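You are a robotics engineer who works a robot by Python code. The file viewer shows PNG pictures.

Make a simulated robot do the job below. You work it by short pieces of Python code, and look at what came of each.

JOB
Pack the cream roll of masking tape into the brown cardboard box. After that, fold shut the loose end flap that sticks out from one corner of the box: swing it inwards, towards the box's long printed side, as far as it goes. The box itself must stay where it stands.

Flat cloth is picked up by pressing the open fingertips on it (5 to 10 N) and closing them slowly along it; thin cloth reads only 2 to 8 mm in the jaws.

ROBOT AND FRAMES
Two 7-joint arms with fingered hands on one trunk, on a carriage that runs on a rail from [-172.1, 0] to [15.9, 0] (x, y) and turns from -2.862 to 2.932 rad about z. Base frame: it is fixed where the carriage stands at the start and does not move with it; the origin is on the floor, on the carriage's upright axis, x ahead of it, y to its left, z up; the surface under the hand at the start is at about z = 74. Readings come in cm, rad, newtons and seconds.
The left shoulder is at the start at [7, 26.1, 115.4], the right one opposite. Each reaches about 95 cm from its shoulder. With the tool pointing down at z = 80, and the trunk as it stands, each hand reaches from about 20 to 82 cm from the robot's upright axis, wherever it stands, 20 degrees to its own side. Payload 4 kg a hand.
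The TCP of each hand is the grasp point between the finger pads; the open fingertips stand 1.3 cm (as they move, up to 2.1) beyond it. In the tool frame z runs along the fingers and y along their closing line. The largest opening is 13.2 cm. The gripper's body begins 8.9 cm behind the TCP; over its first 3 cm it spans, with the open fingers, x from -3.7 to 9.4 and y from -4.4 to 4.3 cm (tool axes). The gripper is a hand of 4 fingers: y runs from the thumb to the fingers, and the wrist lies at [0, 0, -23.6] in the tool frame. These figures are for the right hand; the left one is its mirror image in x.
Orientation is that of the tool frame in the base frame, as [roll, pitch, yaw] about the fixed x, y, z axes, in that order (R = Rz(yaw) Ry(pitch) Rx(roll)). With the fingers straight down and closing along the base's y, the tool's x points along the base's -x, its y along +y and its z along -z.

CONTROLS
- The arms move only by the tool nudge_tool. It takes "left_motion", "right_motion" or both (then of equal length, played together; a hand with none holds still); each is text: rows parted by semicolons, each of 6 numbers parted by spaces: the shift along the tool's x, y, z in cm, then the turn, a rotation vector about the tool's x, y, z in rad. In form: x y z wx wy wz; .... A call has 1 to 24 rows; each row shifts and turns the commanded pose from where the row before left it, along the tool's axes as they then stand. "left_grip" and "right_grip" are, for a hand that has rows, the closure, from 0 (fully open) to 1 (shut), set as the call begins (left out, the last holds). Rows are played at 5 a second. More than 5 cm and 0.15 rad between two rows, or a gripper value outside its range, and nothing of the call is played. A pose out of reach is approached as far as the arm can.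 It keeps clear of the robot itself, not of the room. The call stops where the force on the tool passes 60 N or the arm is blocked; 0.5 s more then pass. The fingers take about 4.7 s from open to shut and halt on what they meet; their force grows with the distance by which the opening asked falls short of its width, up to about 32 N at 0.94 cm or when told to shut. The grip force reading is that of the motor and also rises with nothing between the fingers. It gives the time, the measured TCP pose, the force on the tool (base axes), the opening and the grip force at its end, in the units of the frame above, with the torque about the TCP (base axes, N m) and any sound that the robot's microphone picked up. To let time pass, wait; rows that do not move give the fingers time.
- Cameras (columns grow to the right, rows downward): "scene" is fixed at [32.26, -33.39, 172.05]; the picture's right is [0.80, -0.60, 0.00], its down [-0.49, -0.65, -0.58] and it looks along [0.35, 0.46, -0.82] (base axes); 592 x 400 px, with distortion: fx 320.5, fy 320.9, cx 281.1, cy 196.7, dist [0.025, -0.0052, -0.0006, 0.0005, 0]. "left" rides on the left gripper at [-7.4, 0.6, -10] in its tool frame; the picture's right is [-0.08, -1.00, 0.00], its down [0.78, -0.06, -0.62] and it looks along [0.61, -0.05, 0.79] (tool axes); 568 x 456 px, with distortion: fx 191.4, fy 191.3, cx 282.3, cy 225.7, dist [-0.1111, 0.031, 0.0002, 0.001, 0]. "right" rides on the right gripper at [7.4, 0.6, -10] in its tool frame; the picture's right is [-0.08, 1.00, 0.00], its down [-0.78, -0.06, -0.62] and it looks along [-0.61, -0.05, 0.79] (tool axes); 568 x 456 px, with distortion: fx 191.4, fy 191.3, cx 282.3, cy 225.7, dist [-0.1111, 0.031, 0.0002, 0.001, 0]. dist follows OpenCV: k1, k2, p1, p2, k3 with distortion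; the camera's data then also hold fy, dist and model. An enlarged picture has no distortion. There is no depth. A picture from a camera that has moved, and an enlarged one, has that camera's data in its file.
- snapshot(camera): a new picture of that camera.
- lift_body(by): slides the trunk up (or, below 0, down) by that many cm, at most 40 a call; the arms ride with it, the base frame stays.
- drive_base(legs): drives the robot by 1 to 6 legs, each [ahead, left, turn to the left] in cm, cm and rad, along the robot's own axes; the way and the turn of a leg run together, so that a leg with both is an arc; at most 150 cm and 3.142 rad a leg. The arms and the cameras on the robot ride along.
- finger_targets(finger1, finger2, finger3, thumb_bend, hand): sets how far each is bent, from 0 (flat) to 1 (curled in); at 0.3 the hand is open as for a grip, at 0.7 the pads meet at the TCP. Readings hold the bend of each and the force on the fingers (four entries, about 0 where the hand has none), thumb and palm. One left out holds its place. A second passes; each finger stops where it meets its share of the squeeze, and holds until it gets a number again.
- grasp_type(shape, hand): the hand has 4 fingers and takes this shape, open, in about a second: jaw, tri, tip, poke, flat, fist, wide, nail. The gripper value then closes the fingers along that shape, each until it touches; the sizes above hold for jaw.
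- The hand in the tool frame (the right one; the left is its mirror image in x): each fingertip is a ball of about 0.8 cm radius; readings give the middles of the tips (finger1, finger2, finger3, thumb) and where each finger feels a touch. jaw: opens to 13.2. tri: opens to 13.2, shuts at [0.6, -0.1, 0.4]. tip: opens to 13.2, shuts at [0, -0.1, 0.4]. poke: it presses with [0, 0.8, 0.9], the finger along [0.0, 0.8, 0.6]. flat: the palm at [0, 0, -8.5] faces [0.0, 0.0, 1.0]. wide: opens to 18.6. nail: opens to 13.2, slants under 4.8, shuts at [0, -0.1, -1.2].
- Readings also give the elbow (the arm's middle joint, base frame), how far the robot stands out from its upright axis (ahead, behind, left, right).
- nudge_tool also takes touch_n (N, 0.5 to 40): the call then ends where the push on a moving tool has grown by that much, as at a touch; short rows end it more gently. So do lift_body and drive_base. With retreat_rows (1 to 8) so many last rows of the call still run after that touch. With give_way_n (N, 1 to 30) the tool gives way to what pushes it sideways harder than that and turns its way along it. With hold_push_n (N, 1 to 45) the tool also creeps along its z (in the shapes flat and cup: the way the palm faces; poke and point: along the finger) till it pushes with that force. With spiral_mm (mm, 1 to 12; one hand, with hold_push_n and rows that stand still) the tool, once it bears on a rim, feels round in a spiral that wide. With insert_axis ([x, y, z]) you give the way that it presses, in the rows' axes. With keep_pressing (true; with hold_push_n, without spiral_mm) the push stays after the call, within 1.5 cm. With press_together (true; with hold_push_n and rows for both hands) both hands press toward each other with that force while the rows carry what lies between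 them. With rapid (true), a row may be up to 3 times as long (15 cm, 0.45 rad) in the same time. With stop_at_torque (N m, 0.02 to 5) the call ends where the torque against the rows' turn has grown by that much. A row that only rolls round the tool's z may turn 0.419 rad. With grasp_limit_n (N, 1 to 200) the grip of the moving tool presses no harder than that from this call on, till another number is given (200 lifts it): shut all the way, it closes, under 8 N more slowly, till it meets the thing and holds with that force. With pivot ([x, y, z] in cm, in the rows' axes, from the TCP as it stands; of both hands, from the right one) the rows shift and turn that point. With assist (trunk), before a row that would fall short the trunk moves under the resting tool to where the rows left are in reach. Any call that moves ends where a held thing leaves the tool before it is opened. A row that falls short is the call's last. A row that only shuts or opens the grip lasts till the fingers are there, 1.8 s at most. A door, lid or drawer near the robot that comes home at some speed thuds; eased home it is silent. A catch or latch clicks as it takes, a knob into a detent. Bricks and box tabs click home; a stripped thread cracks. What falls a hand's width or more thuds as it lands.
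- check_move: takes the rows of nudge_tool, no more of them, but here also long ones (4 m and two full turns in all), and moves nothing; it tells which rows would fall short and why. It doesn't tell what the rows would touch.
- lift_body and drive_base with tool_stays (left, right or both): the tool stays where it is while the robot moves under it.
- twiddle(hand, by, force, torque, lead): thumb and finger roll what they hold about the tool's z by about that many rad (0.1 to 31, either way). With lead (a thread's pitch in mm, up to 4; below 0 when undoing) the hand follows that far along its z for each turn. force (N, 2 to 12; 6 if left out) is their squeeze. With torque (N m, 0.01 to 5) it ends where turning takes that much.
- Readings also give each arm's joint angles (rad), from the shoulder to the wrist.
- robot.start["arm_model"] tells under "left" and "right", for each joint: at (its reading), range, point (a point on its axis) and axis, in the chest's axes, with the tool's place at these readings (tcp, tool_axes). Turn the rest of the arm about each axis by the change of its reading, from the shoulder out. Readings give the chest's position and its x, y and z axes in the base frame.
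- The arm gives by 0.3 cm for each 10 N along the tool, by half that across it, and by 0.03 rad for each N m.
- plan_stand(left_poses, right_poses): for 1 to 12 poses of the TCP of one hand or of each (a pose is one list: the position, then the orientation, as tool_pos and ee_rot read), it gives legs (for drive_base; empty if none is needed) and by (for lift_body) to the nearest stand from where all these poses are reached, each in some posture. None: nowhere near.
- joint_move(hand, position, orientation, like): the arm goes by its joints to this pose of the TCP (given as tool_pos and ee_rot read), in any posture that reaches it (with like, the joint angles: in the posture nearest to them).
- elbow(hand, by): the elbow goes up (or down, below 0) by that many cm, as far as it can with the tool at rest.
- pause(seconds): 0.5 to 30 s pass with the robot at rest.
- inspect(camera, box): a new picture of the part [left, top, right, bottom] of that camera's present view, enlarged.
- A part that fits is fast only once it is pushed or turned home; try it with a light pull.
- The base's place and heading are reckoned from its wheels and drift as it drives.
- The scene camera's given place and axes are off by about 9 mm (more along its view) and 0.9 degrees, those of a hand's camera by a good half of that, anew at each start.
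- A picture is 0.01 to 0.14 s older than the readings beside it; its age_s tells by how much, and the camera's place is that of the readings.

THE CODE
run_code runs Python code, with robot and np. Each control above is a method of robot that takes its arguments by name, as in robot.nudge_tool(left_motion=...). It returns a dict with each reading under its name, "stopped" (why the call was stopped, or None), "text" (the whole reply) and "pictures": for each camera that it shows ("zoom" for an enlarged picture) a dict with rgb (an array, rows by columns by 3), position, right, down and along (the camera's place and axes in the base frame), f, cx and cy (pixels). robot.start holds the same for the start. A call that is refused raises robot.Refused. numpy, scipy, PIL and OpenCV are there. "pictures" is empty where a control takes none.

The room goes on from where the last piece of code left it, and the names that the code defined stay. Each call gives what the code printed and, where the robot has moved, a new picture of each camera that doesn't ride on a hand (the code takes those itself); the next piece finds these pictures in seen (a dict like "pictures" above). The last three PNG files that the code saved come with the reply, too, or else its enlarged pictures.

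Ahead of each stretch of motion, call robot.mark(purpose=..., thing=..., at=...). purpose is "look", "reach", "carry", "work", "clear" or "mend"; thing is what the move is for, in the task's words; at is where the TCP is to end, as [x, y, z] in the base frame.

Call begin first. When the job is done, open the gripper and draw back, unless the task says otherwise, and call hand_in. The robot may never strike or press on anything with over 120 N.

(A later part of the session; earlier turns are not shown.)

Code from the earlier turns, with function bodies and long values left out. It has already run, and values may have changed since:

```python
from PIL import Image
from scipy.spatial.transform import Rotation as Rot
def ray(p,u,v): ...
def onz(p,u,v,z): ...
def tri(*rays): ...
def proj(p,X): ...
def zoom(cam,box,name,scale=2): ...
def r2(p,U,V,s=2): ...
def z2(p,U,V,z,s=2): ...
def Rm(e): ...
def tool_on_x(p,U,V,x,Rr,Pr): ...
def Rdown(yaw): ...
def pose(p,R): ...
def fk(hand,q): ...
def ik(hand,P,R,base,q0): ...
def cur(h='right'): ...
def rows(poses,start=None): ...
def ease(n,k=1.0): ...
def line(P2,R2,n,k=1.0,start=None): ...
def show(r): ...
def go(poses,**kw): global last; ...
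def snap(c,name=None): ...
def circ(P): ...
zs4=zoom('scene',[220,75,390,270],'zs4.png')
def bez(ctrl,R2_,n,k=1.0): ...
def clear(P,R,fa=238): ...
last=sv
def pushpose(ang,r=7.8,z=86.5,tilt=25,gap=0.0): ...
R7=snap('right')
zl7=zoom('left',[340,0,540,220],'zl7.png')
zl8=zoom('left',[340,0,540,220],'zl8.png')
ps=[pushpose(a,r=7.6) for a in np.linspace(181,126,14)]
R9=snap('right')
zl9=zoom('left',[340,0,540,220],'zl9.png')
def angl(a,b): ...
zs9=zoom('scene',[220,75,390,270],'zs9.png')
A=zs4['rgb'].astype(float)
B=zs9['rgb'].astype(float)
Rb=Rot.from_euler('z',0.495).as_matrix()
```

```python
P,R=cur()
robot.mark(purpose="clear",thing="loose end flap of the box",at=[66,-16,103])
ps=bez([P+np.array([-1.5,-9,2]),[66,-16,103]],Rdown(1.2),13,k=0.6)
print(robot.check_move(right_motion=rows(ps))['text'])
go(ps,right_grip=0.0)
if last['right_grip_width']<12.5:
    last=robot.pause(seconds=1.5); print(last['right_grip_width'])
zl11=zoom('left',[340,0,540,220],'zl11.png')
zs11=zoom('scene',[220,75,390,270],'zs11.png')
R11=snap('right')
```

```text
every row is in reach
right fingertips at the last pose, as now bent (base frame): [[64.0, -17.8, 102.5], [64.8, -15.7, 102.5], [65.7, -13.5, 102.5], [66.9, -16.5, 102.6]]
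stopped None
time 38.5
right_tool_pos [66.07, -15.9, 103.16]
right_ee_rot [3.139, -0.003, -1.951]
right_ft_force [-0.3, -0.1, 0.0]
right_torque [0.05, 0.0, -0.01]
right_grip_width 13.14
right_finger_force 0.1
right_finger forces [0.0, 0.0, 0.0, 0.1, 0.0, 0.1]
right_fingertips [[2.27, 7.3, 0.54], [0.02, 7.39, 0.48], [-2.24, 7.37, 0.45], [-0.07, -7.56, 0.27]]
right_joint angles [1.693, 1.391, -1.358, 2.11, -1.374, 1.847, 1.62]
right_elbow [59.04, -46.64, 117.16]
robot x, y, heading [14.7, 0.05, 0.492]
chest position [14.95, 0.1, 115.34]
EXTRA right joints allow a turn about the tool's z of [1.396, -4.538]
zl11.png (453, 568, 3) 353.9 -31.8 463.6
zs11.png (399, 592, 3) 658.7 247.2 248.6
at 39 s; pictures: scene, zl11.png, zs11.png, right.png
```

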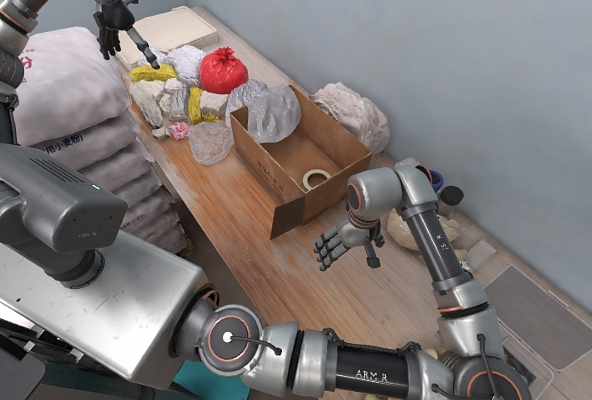

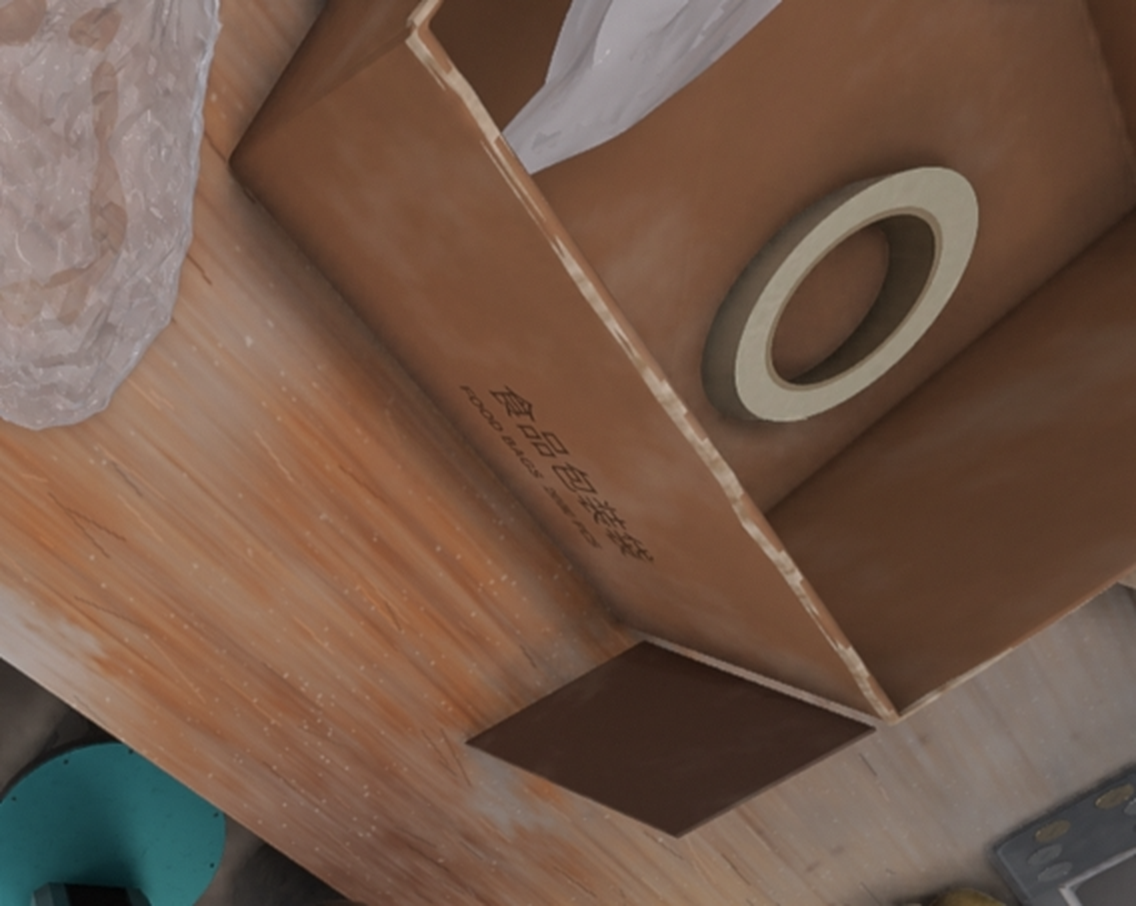

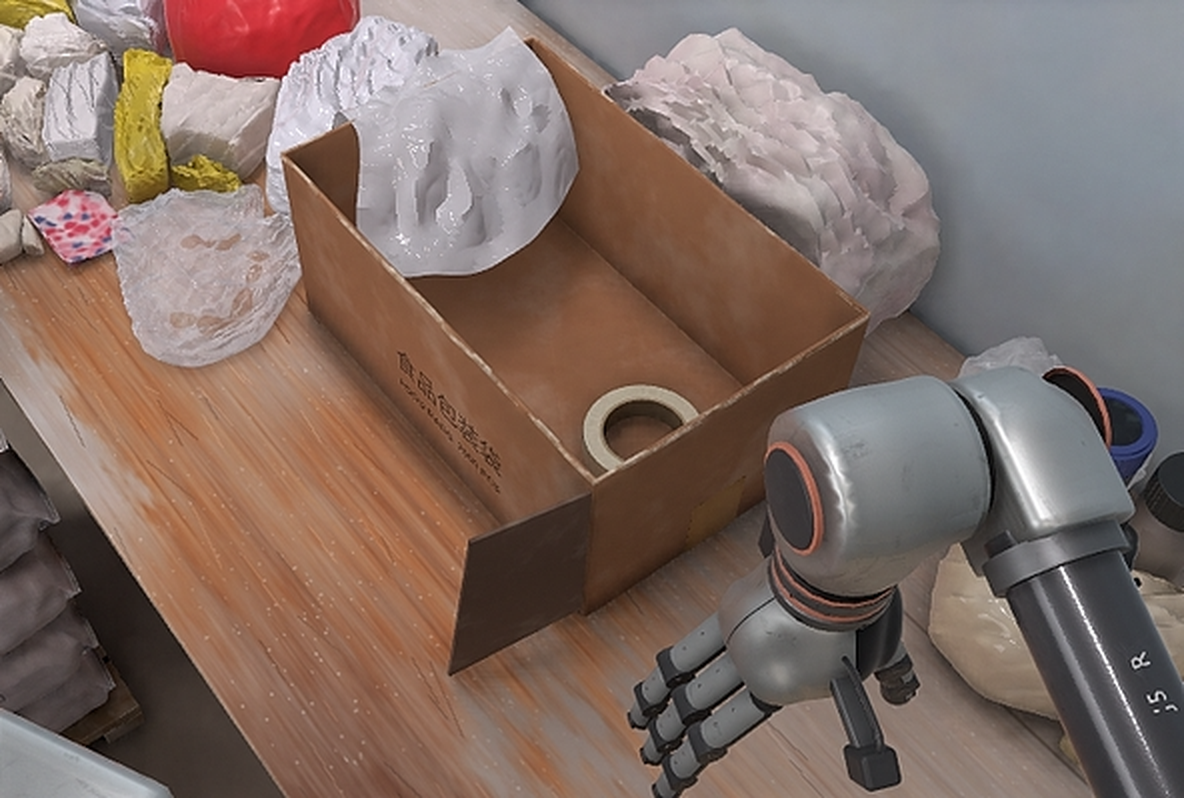

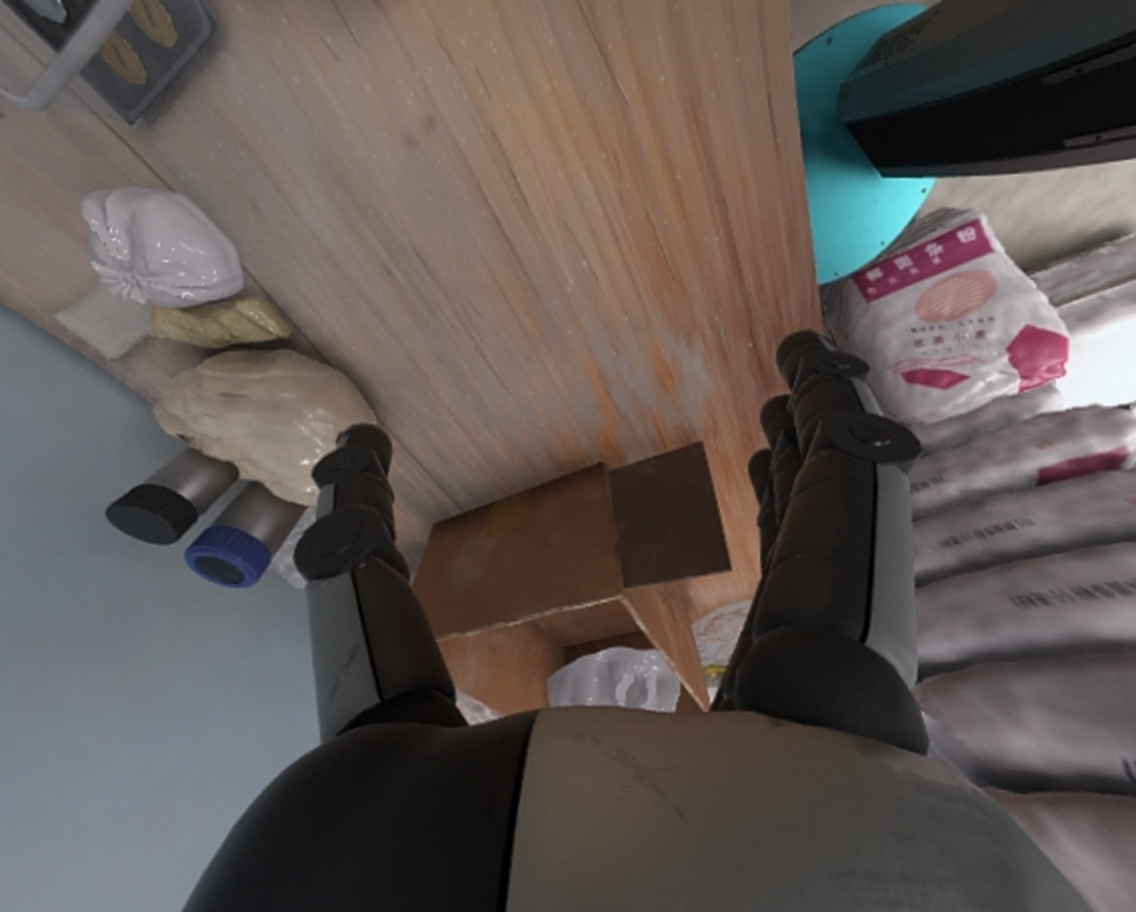

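Request:
hand_in()

```text
Handed in.
```

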